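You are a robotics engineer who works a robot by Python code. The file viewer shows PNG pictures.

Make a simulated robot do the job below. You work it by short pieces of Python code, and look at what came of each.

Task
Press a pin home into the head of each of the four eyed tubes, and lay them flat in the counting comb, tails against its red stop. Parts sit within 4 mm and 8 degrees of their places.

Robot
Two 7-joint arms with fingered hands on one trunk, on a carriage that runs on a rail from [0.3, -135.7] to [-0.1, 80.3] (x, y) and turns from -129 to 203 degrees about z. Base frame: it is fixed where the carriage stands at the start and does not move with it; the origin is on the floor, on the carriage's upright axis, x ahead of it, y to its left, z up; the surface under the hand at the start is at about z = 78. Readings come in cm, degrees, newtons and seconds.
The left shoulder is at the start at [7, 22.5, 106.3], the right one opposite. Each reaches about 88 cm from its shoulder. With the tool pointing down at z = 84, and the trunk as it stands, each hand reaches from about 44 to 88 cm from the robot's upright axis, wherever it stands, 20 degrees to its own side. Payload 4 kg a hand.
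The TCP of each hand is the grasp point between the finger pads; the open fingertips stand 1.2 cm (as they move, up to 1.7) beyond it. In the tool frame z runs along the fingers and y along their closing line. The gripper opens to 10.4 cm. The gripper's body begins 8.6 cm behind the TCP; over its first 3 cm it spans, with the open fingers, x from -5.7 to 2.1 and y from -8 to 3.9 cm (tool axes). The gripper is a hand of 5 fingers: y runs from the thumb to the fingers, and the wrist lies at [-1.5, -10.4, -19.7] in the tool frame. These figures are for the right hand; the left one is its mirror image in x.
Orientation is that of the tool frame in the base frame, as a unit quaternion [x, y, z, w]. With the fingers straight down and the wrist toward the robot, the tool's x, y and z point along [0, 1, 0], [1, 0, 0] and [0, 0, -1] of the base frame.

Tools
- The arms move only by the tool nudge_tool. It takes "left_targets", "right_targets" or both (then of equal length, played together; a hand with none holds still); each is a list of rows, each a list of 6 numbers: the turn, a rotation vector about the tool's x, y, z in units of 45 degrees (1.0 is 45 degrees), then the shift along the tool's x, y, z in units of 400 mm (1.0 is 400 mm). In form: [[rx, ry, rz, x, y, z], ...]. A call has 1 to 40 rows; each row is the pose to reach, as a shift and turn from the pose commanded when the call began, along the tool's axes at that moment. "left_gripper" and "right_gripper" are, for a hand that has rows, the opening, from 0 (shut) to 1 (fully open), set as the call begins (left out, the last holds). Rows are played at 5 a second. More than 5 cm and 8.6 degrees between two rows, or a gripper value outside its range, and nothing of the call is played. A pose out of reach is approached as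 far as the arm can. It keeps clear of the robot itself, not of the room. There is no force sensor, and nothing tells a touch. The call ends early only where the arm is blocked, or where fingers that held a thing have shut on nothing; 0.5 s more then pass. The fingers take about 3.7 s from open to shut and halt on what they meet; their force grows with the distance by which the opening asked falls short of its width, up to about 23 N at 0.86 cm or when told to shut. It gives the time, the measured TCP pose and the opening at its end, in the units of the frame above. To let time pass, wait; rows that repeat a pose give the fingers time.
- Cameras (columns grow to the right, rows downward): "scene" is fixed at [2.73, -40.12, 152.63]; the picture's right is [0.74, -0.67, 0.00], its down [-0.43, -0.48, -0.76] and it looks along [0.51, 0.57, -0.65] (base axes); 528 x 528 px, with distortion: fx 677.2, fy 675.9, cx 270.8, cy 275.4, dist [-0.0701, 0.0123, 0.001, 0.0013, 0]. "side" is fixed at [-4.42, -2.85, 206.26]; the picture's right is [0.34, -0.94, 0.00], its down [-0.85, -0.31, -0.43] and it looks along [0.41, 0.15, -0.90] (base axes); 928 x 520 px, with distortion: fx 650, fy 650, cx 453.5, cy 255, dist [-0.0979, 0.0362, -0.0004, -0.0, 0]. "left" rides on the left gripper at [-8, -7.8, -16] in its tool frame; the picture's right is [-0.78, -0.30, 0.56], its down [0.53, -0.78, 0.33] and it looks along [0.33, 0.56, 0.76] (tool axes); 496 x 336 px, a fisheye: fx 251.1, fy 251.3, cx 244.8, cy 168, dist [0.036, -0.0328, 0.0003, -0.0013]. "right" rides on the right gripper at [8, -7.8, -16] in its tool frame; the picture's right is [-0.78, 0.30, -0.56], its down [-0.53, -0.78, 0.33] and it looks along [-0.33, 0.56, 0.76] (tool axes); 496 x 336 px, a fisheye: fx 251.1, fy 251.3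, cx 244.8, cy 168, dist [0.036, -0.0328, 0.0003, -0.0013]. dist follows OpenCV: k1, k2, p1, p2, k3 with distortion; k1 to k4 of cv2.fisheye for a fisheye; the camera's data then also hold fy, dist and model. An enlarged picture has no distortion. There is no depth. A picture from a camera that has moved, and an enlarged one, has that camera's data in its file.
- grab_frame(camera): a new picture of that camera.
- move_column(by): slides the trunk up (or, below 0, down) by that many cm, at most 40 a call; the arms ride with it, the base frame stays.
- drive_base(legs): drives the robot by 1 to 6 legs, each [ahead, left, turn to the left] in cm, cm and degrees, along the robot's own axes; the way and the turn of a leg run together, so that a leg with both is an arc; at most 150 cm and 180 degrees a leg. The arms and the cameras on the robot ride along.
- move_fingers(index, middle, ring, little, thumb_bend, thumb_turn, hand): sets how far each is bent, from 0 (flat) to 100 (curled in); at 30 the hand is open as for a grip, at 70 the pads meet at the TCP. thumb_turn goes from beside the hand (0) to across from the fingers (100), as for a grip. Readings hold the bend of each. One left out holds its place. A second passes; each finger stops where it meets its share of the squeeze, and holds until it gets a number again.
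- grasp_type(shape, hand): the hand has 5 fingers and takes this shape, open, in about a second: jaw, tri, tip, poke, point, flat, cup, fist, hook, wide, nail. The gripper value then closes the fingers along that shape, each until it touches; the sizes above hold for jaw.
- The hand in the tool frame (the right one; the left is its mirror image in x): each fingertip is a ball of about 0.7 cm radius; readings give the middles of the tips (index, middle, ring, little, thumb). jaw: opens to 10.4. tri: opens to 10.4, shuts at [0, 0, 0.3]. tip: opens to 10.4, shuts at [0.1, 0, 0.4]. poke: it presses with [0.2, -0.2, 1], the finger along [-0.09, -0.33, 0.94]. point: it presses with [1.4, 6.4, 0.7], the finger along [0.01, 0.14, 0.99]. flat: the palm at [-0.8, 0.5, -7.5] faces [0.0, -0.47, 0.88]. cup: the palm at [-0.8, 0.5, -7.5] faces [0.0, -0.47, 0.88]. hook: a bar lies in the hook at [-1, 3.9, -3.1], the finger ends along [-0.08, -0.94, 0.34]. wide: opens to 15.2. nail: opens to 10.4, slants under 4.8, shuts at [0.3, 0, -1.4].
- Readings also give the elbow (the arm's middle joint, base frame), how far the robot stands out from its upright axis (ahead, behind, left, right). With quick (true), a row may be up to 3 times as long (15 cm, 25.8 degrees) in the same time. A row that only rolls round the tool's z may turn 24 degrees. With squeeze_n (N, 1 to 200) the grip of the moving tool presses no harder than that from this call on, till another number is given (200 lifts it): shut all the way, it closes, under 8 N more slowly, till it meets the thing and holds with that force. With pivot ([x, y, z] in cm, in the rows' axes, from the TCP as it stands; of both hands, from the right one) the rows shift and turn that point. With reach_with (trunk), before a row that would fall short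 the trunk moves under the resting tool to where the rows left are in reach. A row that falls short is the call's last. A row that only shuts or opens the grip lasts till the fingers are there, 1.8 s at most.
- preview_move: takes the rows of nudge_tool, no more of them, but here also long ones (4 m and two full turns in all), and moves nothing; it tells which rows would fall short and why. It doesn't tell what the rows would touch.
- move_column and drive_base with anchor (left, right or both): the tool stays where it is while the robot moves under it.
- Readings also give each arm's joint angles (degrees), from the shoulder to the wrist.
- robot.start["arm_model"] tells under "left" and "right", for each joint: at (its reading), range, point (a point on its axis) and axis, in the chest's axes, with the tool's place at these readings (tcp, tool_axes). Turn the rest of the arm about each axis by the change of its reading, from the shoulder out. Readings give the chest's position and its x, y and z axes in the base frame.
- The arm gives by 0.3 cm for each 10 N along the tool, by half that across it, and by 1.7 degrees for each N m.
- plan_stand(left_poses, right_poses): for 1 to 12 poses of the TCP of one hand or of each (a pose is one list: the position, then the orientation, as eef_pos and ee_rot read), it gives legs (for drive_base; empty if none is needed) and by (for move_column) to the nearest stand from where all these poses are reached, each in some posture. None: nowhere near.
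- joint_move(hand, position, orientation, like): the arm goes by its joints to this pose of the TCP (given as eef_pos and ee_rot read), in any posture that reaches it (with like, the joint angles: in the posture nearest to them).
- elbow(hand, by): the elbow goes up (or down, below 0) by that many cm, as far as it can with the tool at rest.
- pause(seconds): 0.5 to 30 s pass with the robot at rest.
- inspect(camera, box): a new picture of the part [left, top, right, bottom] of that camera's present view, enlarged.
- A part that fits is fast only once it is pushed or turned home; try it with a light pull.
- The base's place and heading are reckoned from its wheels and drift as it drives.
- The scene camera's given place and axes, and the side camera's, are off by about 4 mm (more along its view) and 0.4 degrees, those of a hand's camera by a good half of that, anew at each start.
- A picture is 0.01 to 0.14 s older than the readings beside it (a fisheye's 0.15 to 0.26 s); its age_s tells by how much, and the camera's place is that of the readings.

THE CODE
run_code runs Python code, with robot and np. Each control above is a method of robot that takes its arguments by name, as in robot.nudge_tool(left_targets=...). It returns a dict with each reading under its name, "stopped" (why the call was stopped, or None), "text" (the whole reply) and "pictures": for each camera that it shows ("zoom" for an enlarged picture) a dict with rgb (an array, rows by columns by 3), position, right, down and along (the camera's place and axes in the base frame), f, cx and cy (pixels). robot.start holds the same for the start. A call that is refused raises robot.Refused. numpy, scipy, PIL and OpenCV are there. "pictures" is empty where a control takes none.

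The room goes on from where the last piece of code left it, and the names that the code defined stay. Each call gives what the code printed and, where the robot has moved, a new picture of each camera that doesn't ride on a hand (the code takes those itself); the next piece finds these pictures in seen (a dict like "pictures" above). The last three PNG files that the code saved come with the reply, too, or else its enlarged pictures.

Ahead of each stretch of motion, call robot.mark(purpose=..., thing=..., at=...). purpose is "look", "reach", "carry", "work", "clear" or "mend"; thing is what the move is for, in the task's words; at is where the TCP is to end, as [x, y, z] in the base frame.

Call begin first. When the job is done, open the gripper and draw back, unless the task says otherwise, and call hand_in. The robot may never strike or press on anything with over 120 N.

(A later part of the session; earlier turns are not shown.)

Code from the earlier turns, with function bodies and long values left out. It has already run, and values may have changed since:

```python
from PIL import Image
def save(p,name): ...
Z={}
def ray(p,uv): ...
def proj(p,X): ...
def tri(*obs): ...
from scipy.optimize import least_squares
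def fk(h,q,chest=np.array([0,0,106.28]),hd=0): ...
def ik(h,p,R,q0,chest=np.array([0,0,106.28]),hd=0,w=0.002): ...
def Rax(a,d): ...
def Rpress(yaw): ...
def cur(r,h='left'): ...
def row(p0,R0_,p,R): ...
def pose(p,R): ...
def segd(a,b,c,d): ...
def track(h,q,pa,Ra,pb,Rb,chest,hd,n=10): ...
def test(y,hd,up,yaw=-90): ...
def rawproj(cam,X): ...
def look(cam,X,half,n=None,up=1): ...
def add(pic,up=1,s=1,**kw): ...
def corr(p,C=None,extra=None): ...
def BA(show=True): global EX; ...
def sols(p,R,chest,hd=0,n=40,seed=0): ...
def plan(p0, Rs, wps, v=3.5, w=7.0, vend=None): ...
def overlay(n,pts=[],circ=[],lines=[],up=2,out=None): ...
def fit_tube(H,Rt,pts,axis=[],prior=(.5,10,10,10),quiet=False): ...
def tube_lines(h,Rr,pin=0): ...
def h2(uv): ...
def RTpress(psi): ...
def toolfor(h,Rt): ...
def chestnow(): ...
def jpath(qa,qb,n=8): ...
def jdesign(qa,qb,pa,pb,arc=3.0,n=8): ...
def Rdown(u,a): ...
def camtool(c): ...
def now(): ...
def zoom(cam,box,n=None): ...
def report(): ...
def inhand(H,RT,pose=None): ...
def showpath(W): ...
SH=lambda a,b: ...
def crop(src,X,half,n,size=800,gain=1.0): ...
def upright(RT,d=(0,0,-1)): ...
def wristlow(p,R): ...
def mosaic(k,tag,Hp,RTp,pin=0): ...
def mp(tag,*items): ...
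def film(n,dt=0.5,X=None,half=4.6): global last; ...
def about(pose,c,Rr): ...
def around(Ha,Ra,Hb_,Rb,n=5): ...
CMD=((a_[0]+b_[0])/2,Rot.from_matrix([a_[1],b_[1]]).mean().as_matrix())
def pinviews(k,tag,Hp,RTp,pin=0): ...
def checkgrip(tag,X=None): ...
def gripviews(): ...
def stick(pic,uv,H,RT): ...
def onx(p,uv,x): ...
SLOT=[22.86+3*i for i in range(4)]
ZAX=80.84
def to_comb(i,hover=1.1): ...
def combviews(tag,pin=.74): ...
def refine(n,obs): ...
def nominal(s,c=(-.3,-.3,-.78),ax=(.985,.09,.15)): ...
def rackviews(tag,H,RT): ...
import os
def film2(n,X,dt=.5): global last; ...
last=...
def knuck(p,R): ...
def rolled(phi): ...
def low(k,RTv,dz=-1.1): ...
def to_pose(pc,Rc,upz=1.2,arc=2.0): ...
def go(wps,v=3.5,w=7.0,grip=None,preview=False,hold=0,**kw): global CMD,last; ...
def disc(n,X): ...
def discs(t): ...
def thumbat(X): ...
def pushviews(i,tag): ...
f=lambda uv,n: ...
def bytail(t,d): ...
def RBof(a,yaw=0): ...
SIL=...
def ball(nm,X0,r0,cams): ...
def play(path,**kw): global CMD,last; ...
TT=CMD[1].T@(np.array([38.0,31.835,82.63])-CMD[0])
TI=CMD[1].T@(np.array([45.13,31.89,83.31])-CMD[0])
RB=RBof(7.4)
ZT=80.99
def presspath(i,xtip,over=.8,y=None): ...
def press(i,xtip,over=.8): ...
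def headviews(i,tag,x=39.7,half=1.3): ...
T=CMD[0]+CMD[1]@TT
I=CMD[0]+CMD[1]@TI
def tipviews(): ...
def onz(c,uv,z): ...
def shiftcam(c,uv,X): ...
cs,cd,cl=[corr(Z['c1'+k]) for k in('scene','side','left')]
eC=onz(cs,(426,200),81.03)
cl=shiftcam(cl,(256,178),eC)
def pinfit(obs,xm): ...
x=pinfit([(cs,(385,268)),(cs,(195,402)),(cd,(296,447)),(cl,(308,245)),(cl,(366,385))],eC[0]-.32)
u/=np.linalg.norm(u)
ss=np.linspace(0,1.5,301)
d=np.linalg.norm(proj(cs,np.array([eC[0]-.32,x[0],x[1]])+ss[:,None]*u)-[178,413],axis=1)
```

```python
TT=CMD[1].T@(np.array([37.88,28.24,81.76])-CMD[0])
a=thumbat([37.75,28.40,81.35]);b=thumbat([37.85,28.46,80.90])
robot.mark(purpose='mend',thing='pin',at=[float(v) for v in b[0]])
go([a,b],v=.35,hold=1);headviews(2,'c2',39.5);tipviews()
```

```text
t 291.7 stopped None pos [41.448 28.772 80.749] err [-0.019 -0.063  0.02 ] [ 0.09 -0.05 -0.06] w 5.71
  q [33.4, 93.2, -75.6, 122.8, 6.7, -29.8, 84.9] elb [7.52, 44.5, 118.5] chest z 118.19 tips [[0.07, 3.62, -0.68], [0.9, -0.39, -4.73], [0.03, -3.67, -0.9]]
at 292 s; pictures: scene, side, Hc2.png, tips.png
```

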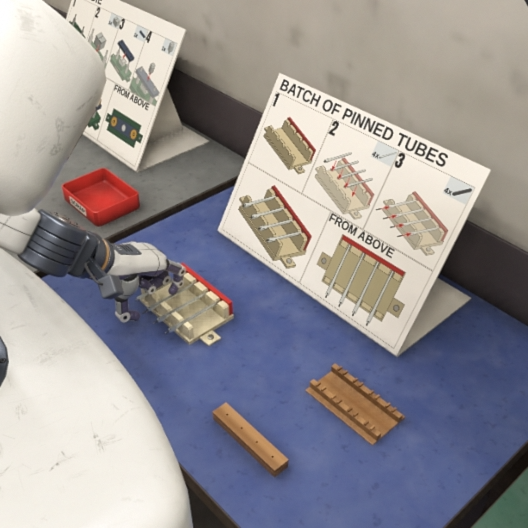

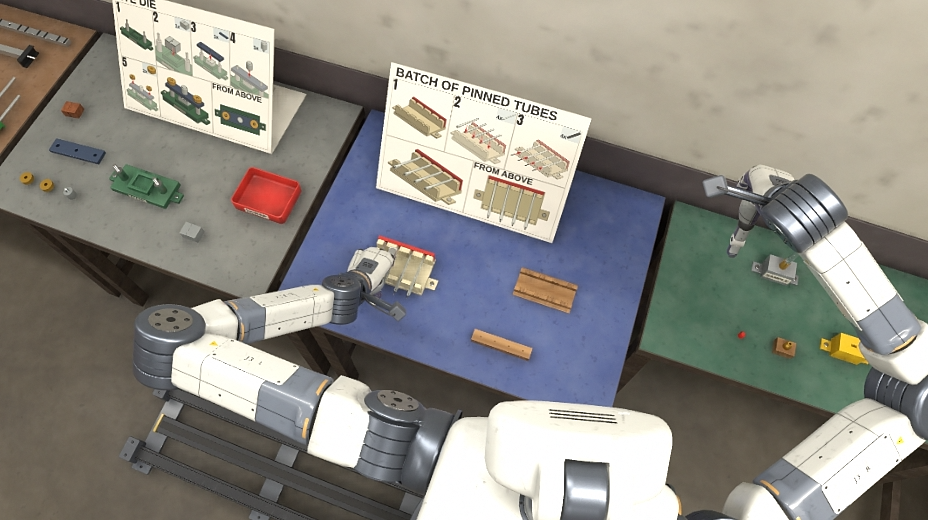

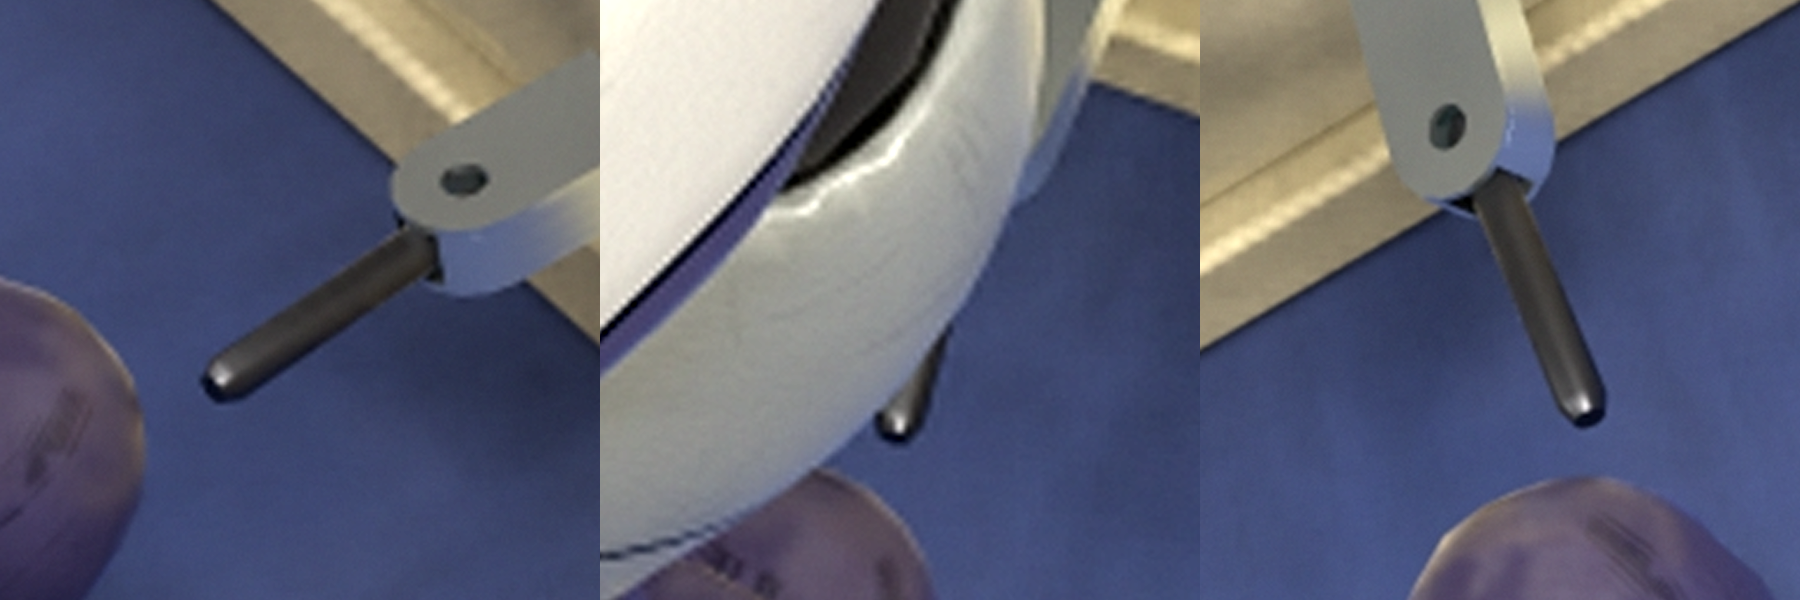

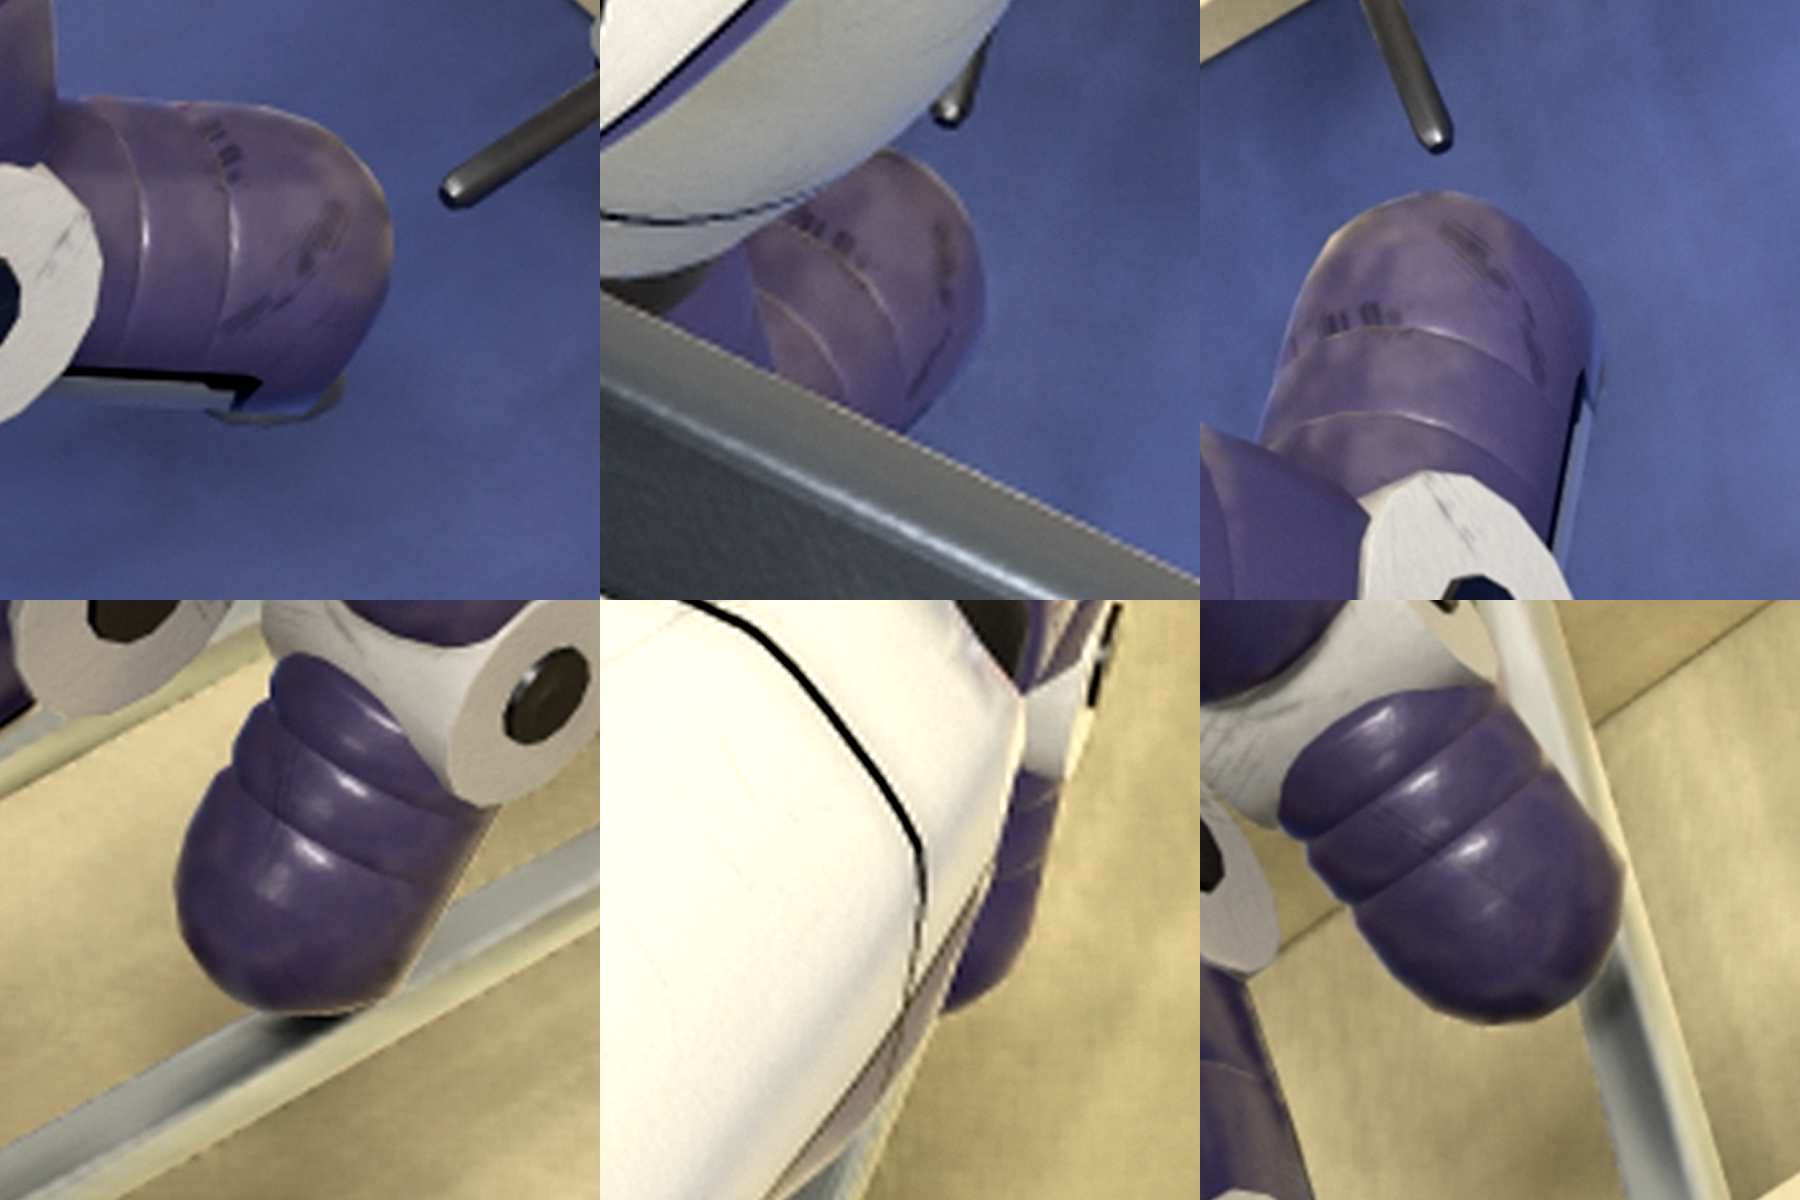

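```python
cs,cd,cl=[corr(Z['c2'+k]) for k in('scene','side','left')]
eC=onz(cs,(464,180),81.03);cl=shiftcam(cl,(247,126),eC);print('eye',eC)
print(tri((cs,(211,389)),(cd,(297,432))),tri((cs,(211,389)),(cd,(297,432)),(cl,(386,418))))
SIL.update({'tscene':[(265,107),(335,136),(382,190),(393,250),(379,315),(344,375)],'tside':[(895,149),(930,170),(965,205),(986,275),(976,345),(940,398)],'iscene':[(174,882),(190,808),(195,952),(245,1001),(308,1014)],'iside':[(945,1014),(998,983),(1030,925)]})
T=CMD[0]+CMD[1]@TT;I=CMD[0]+CMD[1]@TI
tb=ball('t',T,.76,('scene','side'));ib=ball('i',I,.695,('scene','side'))
print(CMD[1].T@(tb[:3]-CMD[0]),TT)
```

```text
eye [40.361 28.844 81.03 ]
(array([38.898, 28.631, 80.871]), [0.014, 0.014]) (array([38.897, 28.636, 80.873]), [0.014, 0.015, 0.01])
t ('scene', 'side') [37.716 28.749 81.111  0.797] off [-0.134  0.289  0.211] 0.014
i ('scene', 'side') [44.908 28.782 81.975  0.705] off [ 0.02  -0.033  0.153] 0.01
[-0.086 -3.672 -0.862] [-0.375 -3.566 -0.635]
at 292 s; pictures: none, as the robot has not moved
```

```python
TT=CMD[1].T@(np.array([37.75,28.73,81.09])-CMD[0]);RB=RBof(8.1)
path=[thumbat(x) for x in ([37.85,28.60,80.95],[38.0,28.54,80.86],[38.2,28.59,80.86],[38.32,28.70,80.86],[38.38,28.81,80.85],[38.38,28.81,80.85])]
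robot.mark(purpose='mend',thing='pin',at=[float(v) for v in path[-1][0]])
play(path);headviews(2,'c3',39.3,1.5)
```

```text
t 293.0 stopped None pos [42.083 28.735 80.551] err [-0.019 -0.18   0.016] [ 0.03 -0.22 -0.08] w 5.69
  q [33.5, 92.4, -75.7, 122.0, 5.0, -29.7, 86.1] elb [7.93, 44.43, 117.81] chest z 118.19 tips [[0.01, 3.48, -0.67], [0.9, -0.39, -4.73], [0.03, -3.67, -0.9]]
at 293 s; pictures: scene, side, Hc3.png
```

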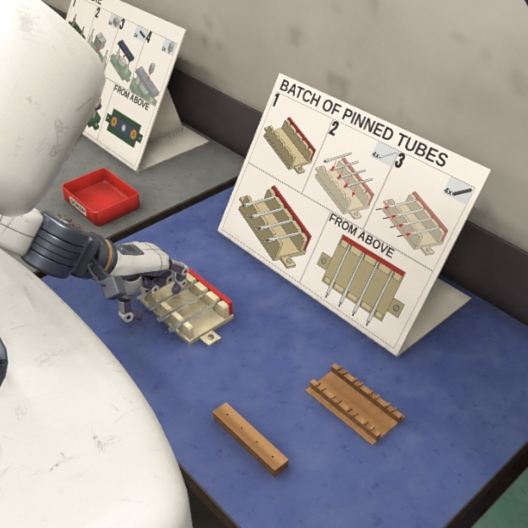

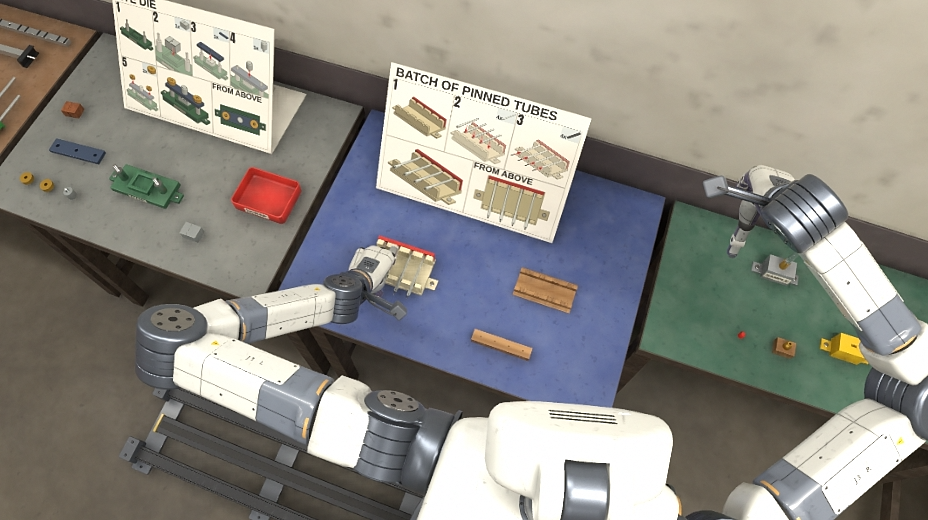

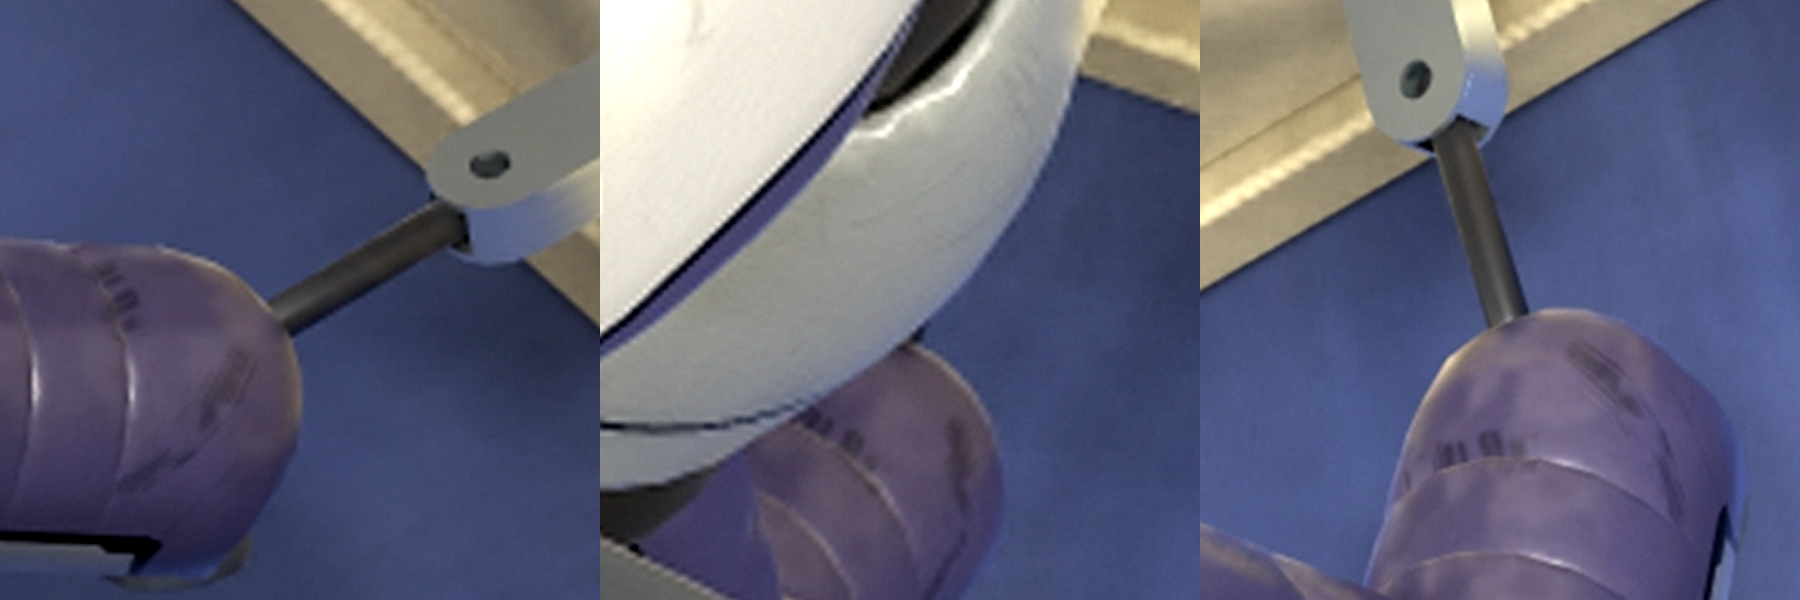

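```python
def state(tag,eyeS,eyeL,pS,pL,silS,silD):
    global eC,cs,cd,cl
    cs,cd,cl=[corr(Z[tag+k]) for k in('scene','side','left')]
    eC=onz(cs,eyeS,81.03);cl=shiftcam(cl,(eyeL[0]%600,eyeL[1]),eC);print('eye',eC)
    pinfit([(cs,u) for u in pS]+[(cl,(u[0]%600,u[1])) for u in pL],eC[0]-.32)
    SIL[tag+'scene']=silS;SIL[tag+'side']=silD
    return ball(tag,CMD[0]+CMD[1]@TT,.76,('scene','side'))
state('c3',(490,164),(1415,79),[(450,220),(279,319)],[(1455,140),(1509,318)],[(165,248),(232,271),(292,345),(302,400),(288,462),(250,535)],[(925,349),(965,384),(993,430),(1003,485),(995,545),(965,595)])
tipviews()
```

```text
eye [40.473 28.878 81.03 ]
at mouth y,z [28.836 80.857] slope y,z [-0.079  0.054] [0. 0. 0. 0.]
c3 ('scene', 'side') [38.249 28.749 80.844  0.813] off [-0.131 -0.061 -0.006] 0.013
at 293 s; pictures: tips.png
```

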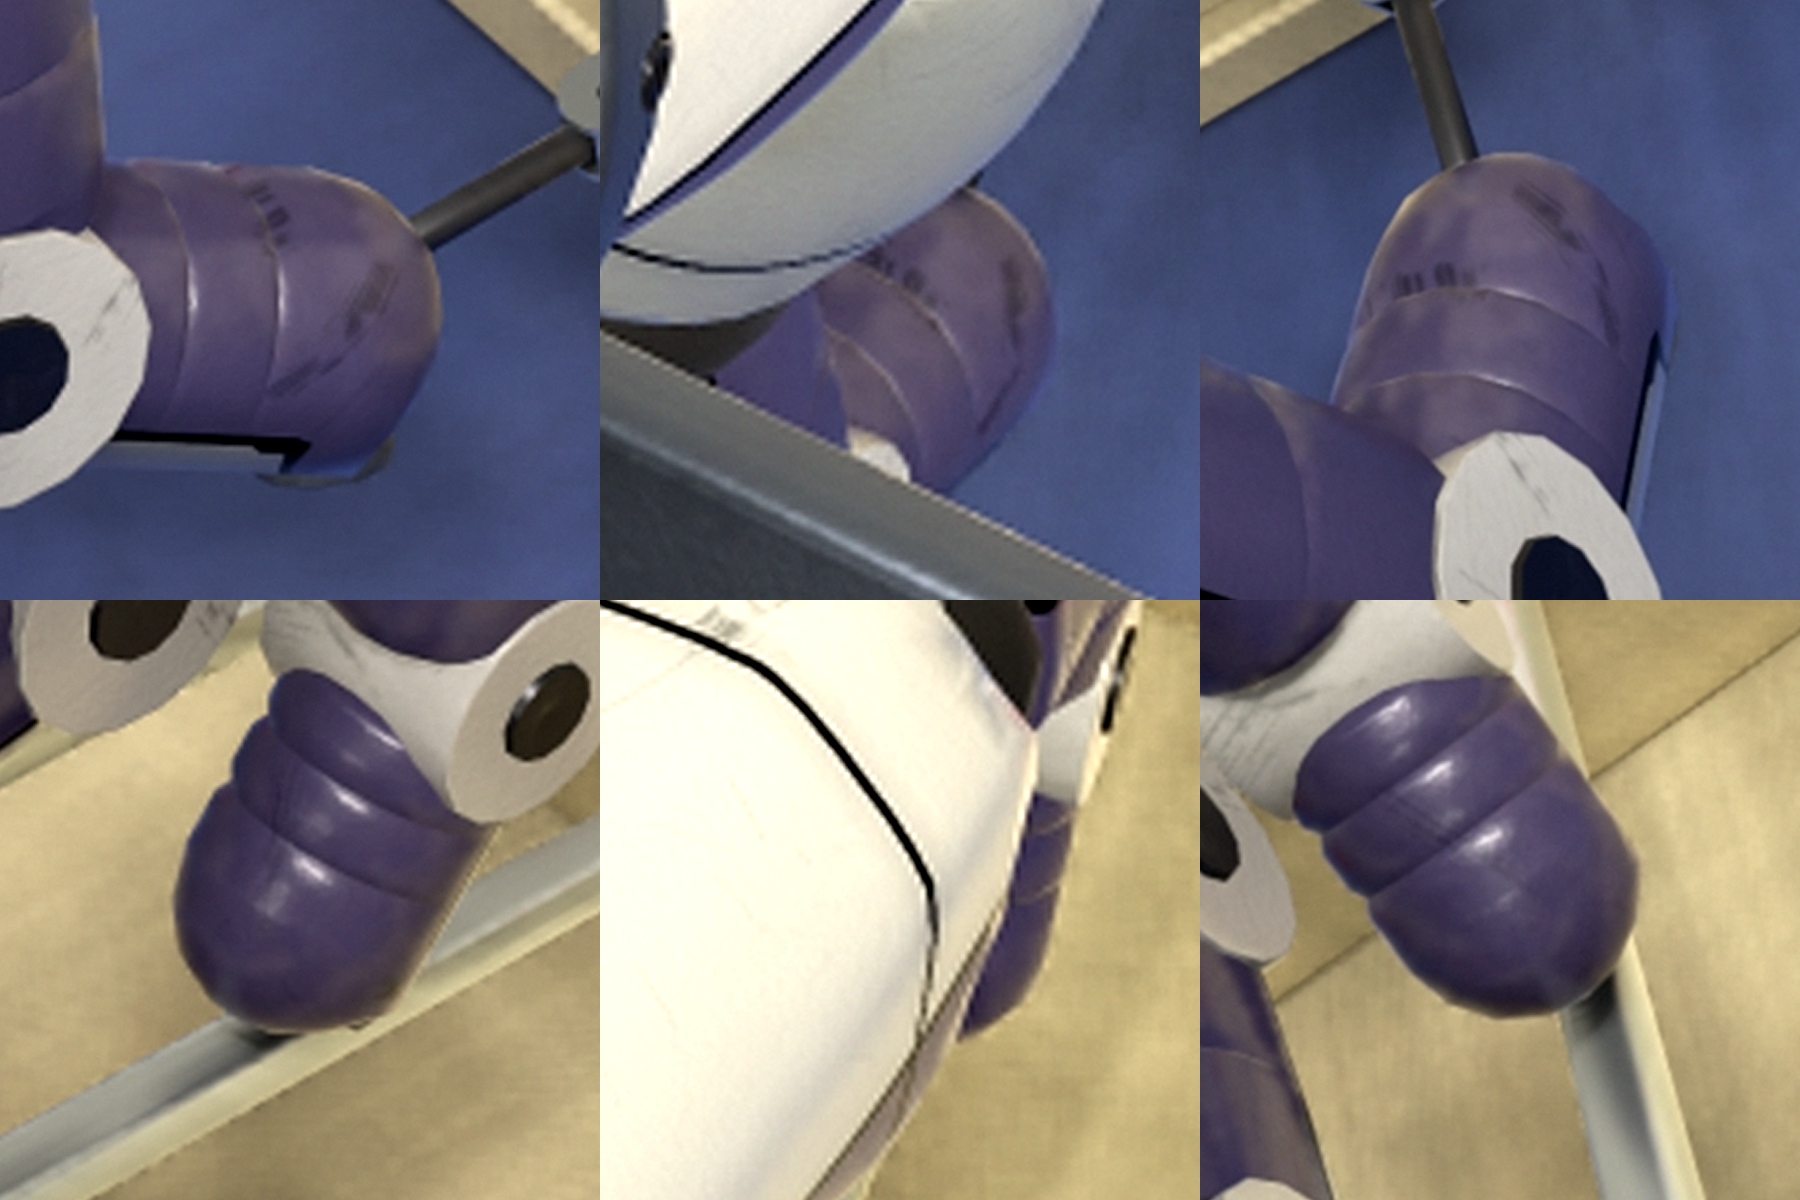

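```python
path=[thumbat(x) for x in ([38.43,28.91,80.85],[38.6,28.95,80.85])]
robot.mark(purpose='work',thing='pin',at=[float(v) for v in path[-1][0]])
play(path);headviews(2,'c4',39.3,1.5)
```

```text
t 293.8 stopped None pos [42.052 28.926 80.636] err [-0.269 -0.129  0.101] [ 0.18 -0.19 -0.06] w 5.7
  q [33.5, 92.4, -75.5, 121.5, 5.6, -29.3, 85.6] elb [7.93, 44.43, 117.81] chest z 118.27 tips [[0.01, 3.48, -0.67], [0.9, -0.39, -4.73], [0.03, -3.67, -0.9]]
at 294 s; pictures: scene, side, Hc4.png
```

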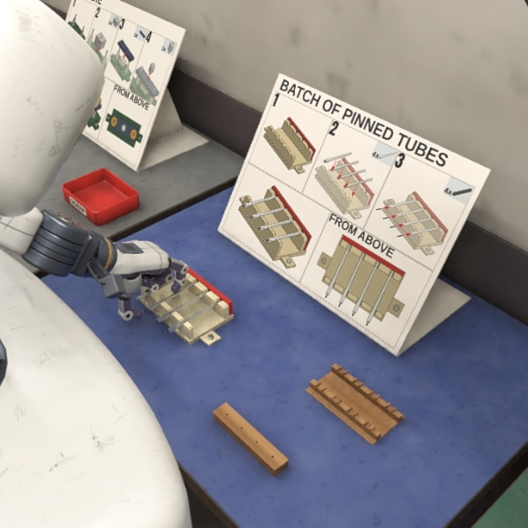

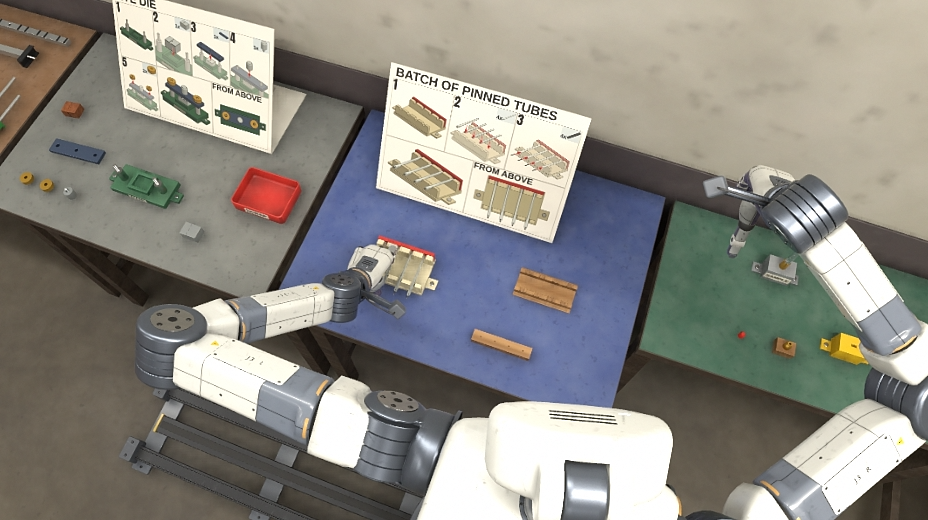

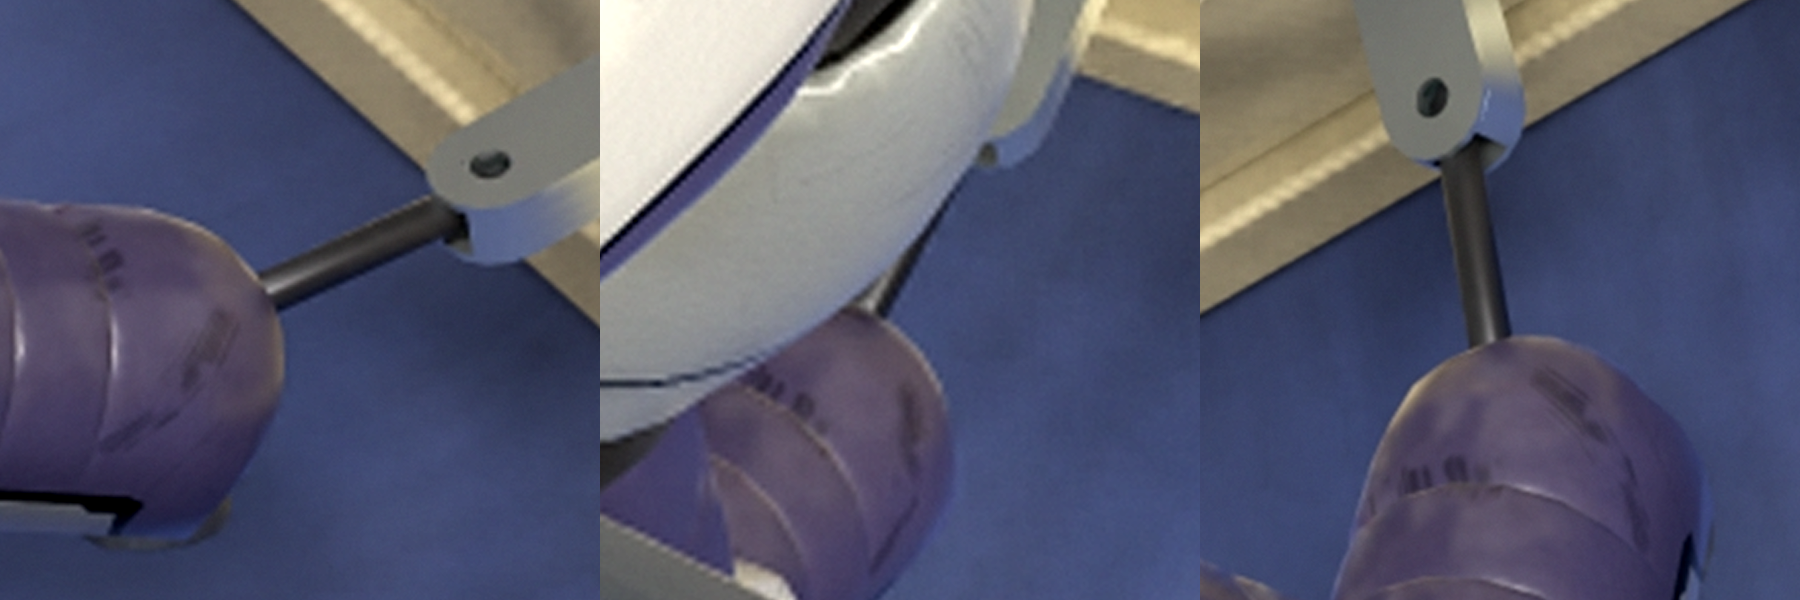

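```python
state('c4',(490,164),(1432,97),[(445,213),(268,293)],[(1461,160),(1490,342)],[(145,209),(212,232),(272,305),(284,362),(270,424),(232,497)],[(880,314),(918,347),(945,395),(955,450),(946,512),(915,565)])
x=pinfit([(cs,(445,213)),(cs,(268,293)),(cl,(261,160)),(cl,(290,342)),(cd,(269,300)),(cd,(349,177))],eC[0]-.32)
X=np.array([40.2,28.87,80.85]);ims=[]
for cam in('scene','left'):
    look(cam,X,1.5,'tmpD');ims.append(crop('tmpD',X,.55,'m'+cam,800,2.0)['rgb']);os.remove('m'+cam+'.png')
X=np.array([39.85,25.82,80.85])
for cam in('scene','left'):
    look(cam,X,1.5,'tmpD');ims.append(crop('tmpD',X,.55,'n'+cam,800,2.0)['rgb']);os.remove('n'+cam+'.png')
os.remove('tmpD.png');Image.fromarray(np.vstack([np.hstack(ims[:2]),np.hstack(ims[2:])])).save('mouth.png')
```

```text
eye [40.473 28.878 81.03 ]
at mouth y,z [28.916 80.842] slope y,z [ 0.109 -0.002] [-0.  0. -0. -0.]
c4 ('scene', 'side') [38.341 29.047 80.838  0.816] off [-0.259  0.097 -0.012] 0.014
at mouth y,z [28.851 80.917] slope y,z [ 0.168 -0.07 ] [-0.008 -0.001  0.015  0.002  0.001 -0.008]
at 294 s; pictures: mouth.png
```

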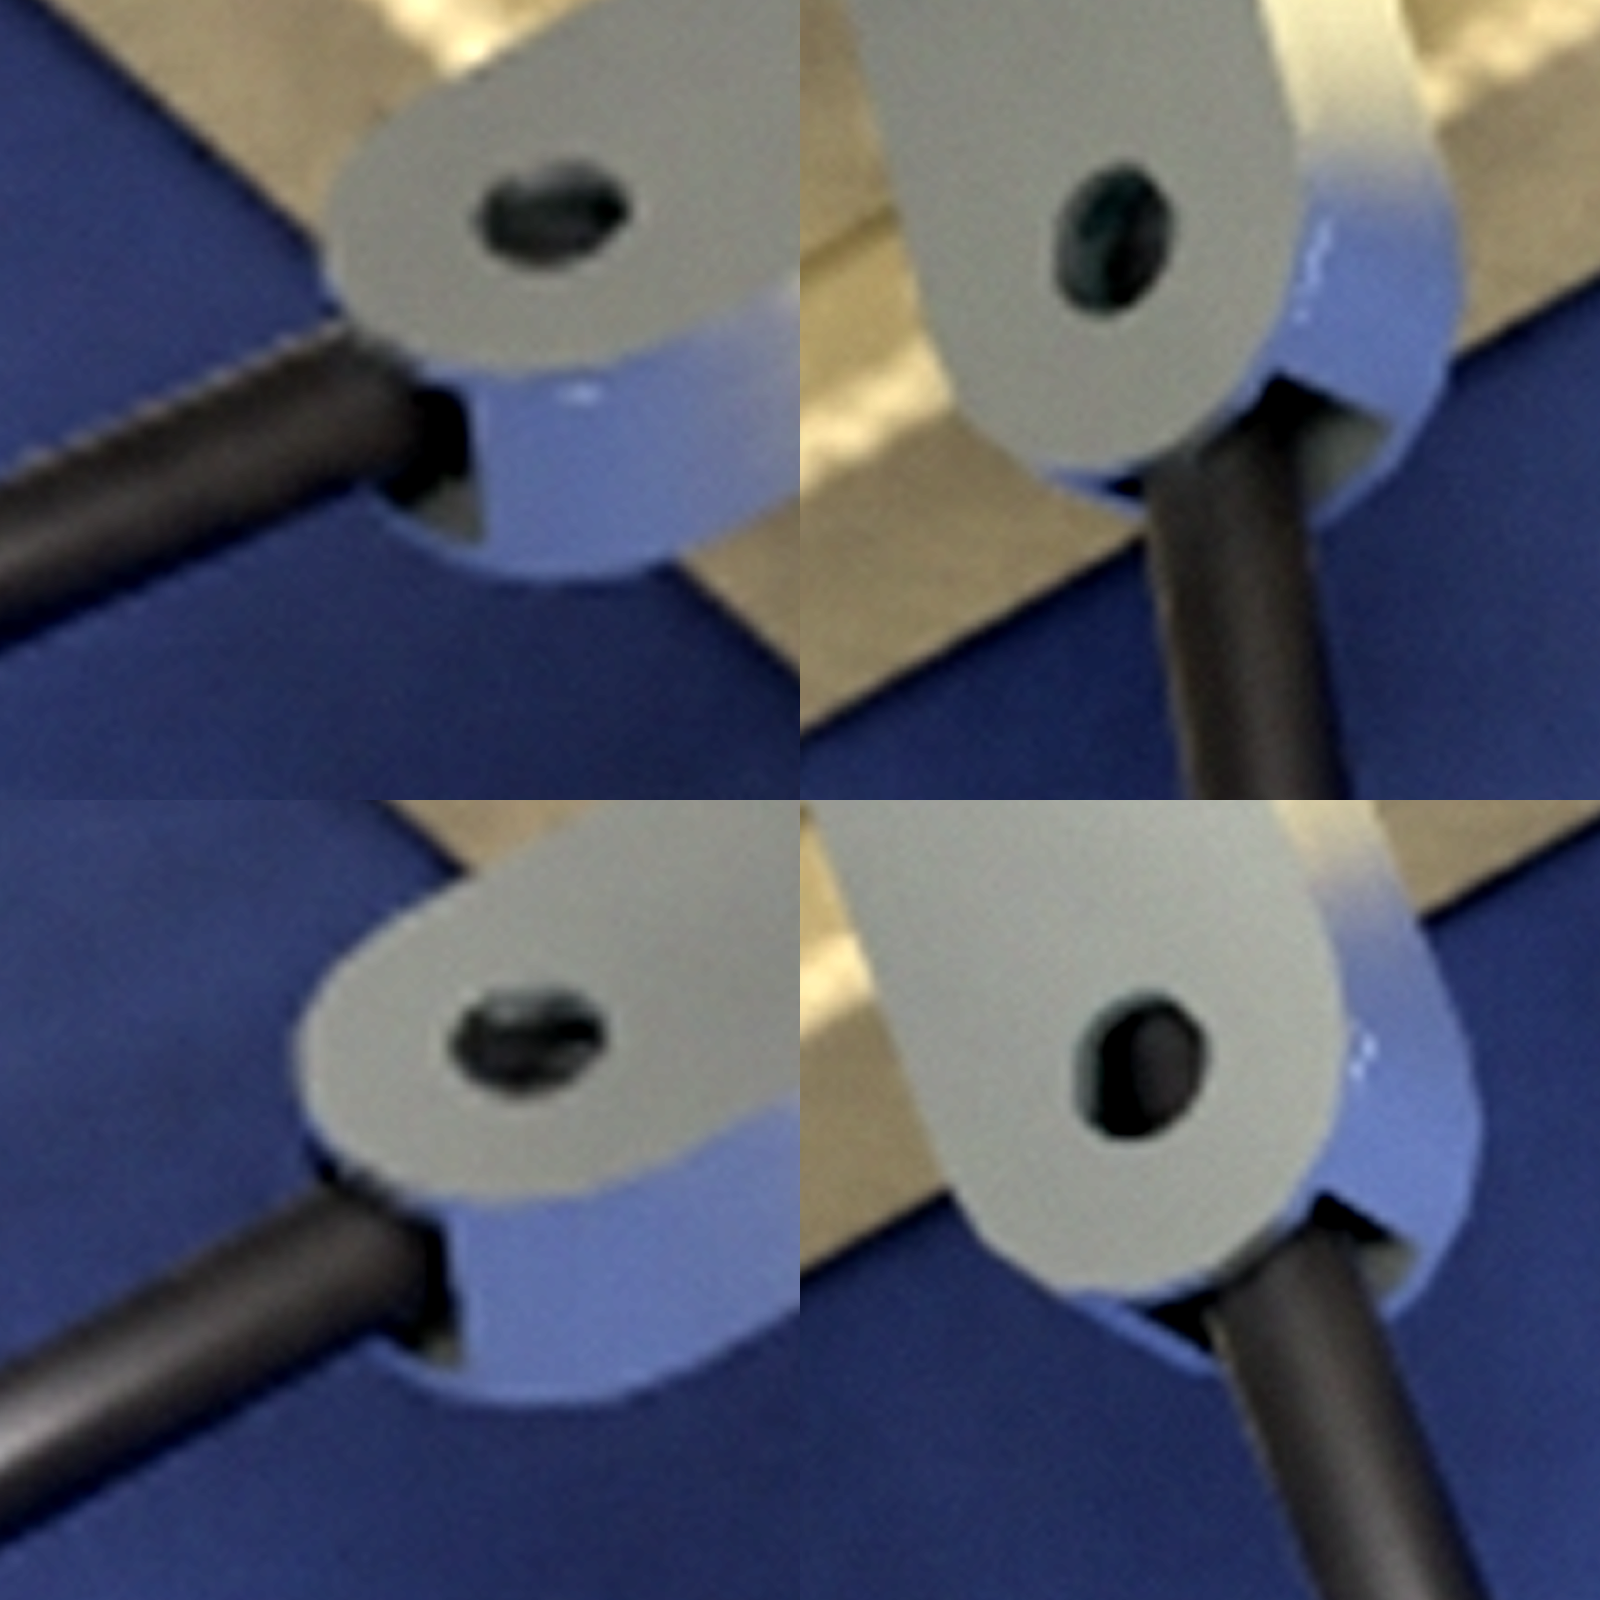

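```python
path=[thumbat(x) for x in ([38.6,28.88,80.85],[38.62,28.81,80.85])]
robot.mark(purpose='work',thing='pin',at=[float(v) for v in path[-1][0]])
play(path);headviews(2,'c5',39.3,1.5)
```

```text
t 294.7 stopped None pos [42.265 28.959 80.751] err [-0.077  0.044  0.217] [ 0.27 -0.26  0.05] w 5.72
  q [33.6, 92.3, -75.4, 121.7, 5.7, -29.6, 85.6] elb [7.93, 44.43, 117.81] chest z 118.26 tips [[-0.01, 3.57, -0.68], [0.9, -0.39, -4.73], [0.03, -3.67, -0.9]]
at 295 s; pictures: scene, side, Hc5.png
```

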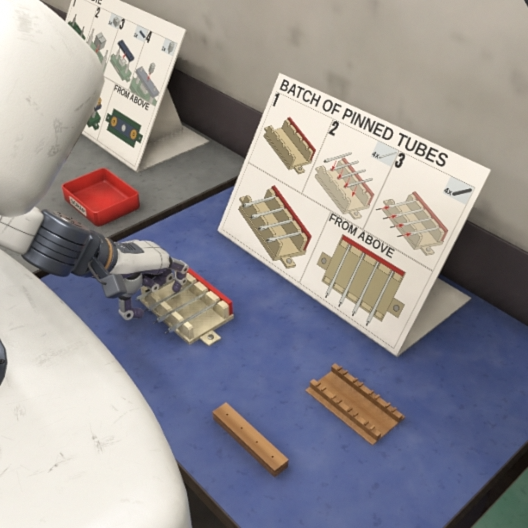

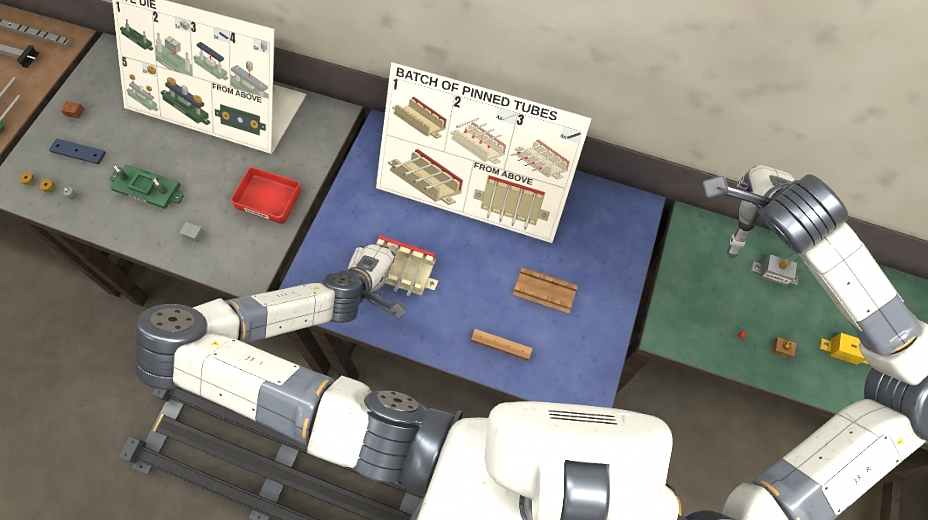

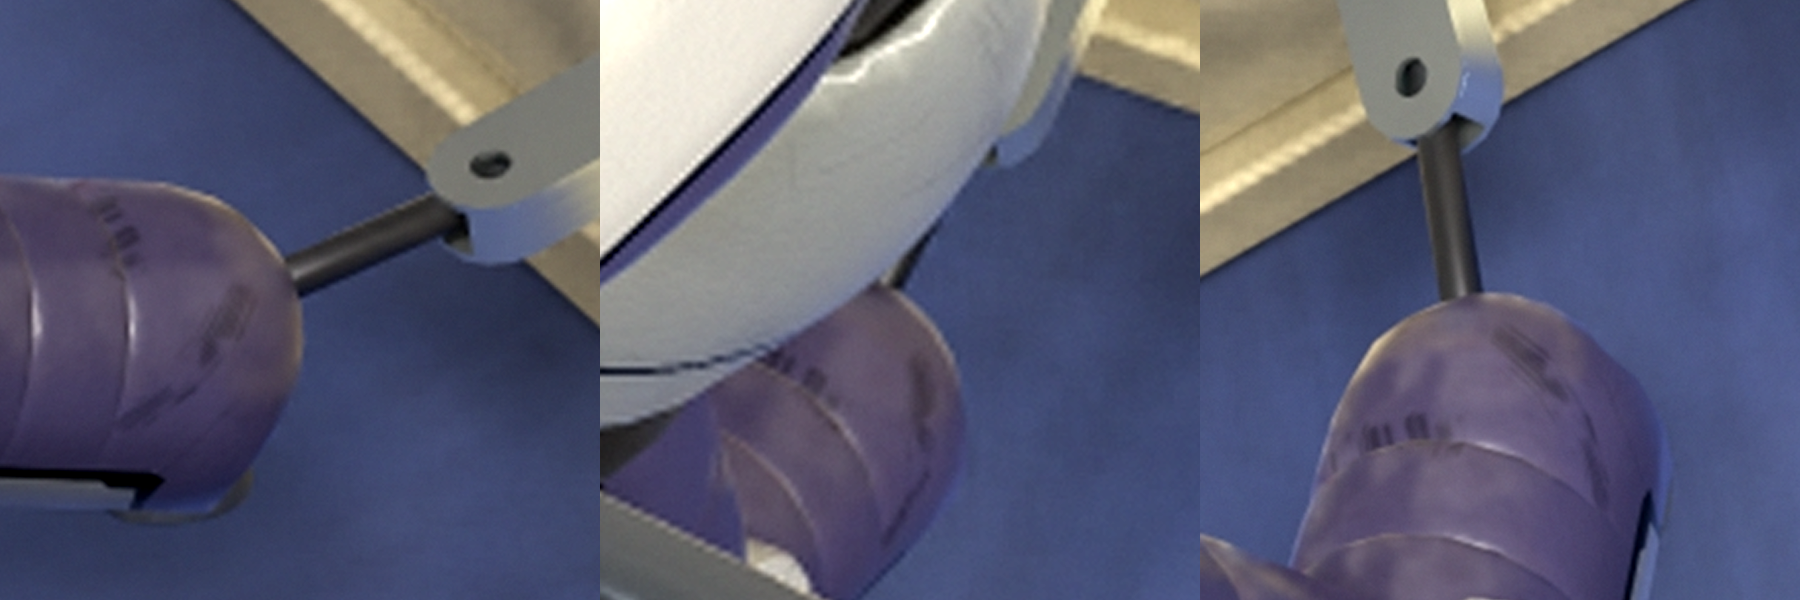

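```python
state('c5',(490,164),(1411,77),[(445,211),(293,278)],[(1439,142),(1462,298)],[(163,185),(230,208),(290,281),(303,338),(289,400),(251,473)],[(890,288),(928,321),(955,369),(965,424),(956,486),(925,539)])
x=pinfit([(cs,(445,211)),(cs,(293,278)),(cl,(239,142)),(cl,(262,298)),(cd,(286,279))],eC[0]-.32)
tipviews()
```

```text
eye [40.473 28.878 81.03 ]
at mouth y,z [28.913 80.858] slope y,z [0.117 0.003] [-0. -0. -0. -0.]
c5 ('scene', 'side') [38.452 29.03  80.94   0.817] off [-0.168  0.22   0.09 ] 0.013
at mouth y,z [28.91  80.862] slope y,z [0.061 0.068] [-0.    -0.006  0.001  0.011 -0.005]
at 295 s; pictures: tips.png
```

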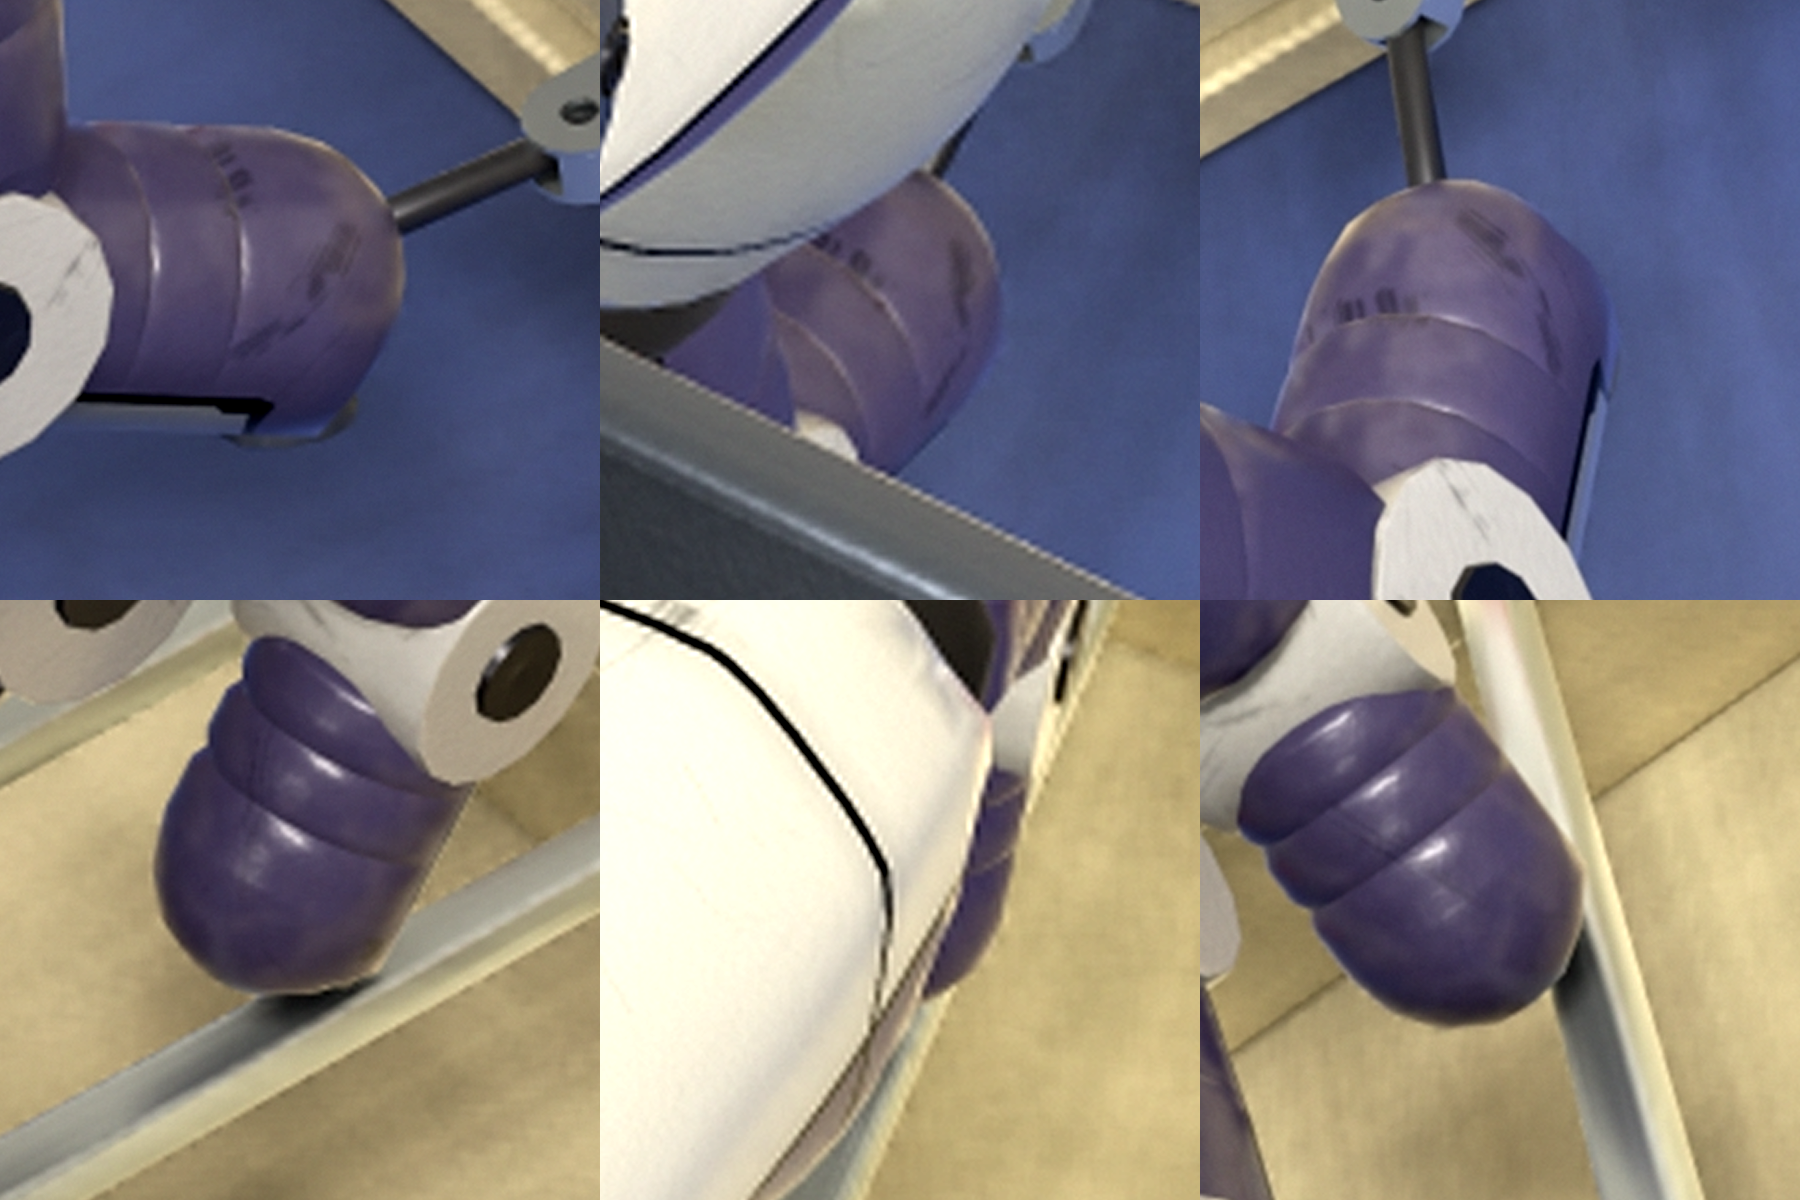

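```python
path=[thumbat(x) for x in ([38.78,28.75,80.81],[39.0,28.75,80.81])]
robot.mark(purpose='work',thing='pin',at=[float(v) for v in path[-1][0]])
play(path);headviews(2,'c6',39.3,1.5)
```

```text
t 295.5 stopped None pos [42.333 28.815 80.682] err [-0.389 -0.04   0.187] [ 0.3  -0.12  0.1 ] w 5.71
  q [33.7, 91.7, -75.2, 121.3, 6.7, -29.9, 84.6] elb [8.11, 44.4, 117.64] chest z 118.27 tips [[-0.11, 3.49, -0.75], [0.9, -0.39, -4.73], [0.03, -3.67, -0.9]]
at 296 s; pictures: scene, side, Hc6.png
```

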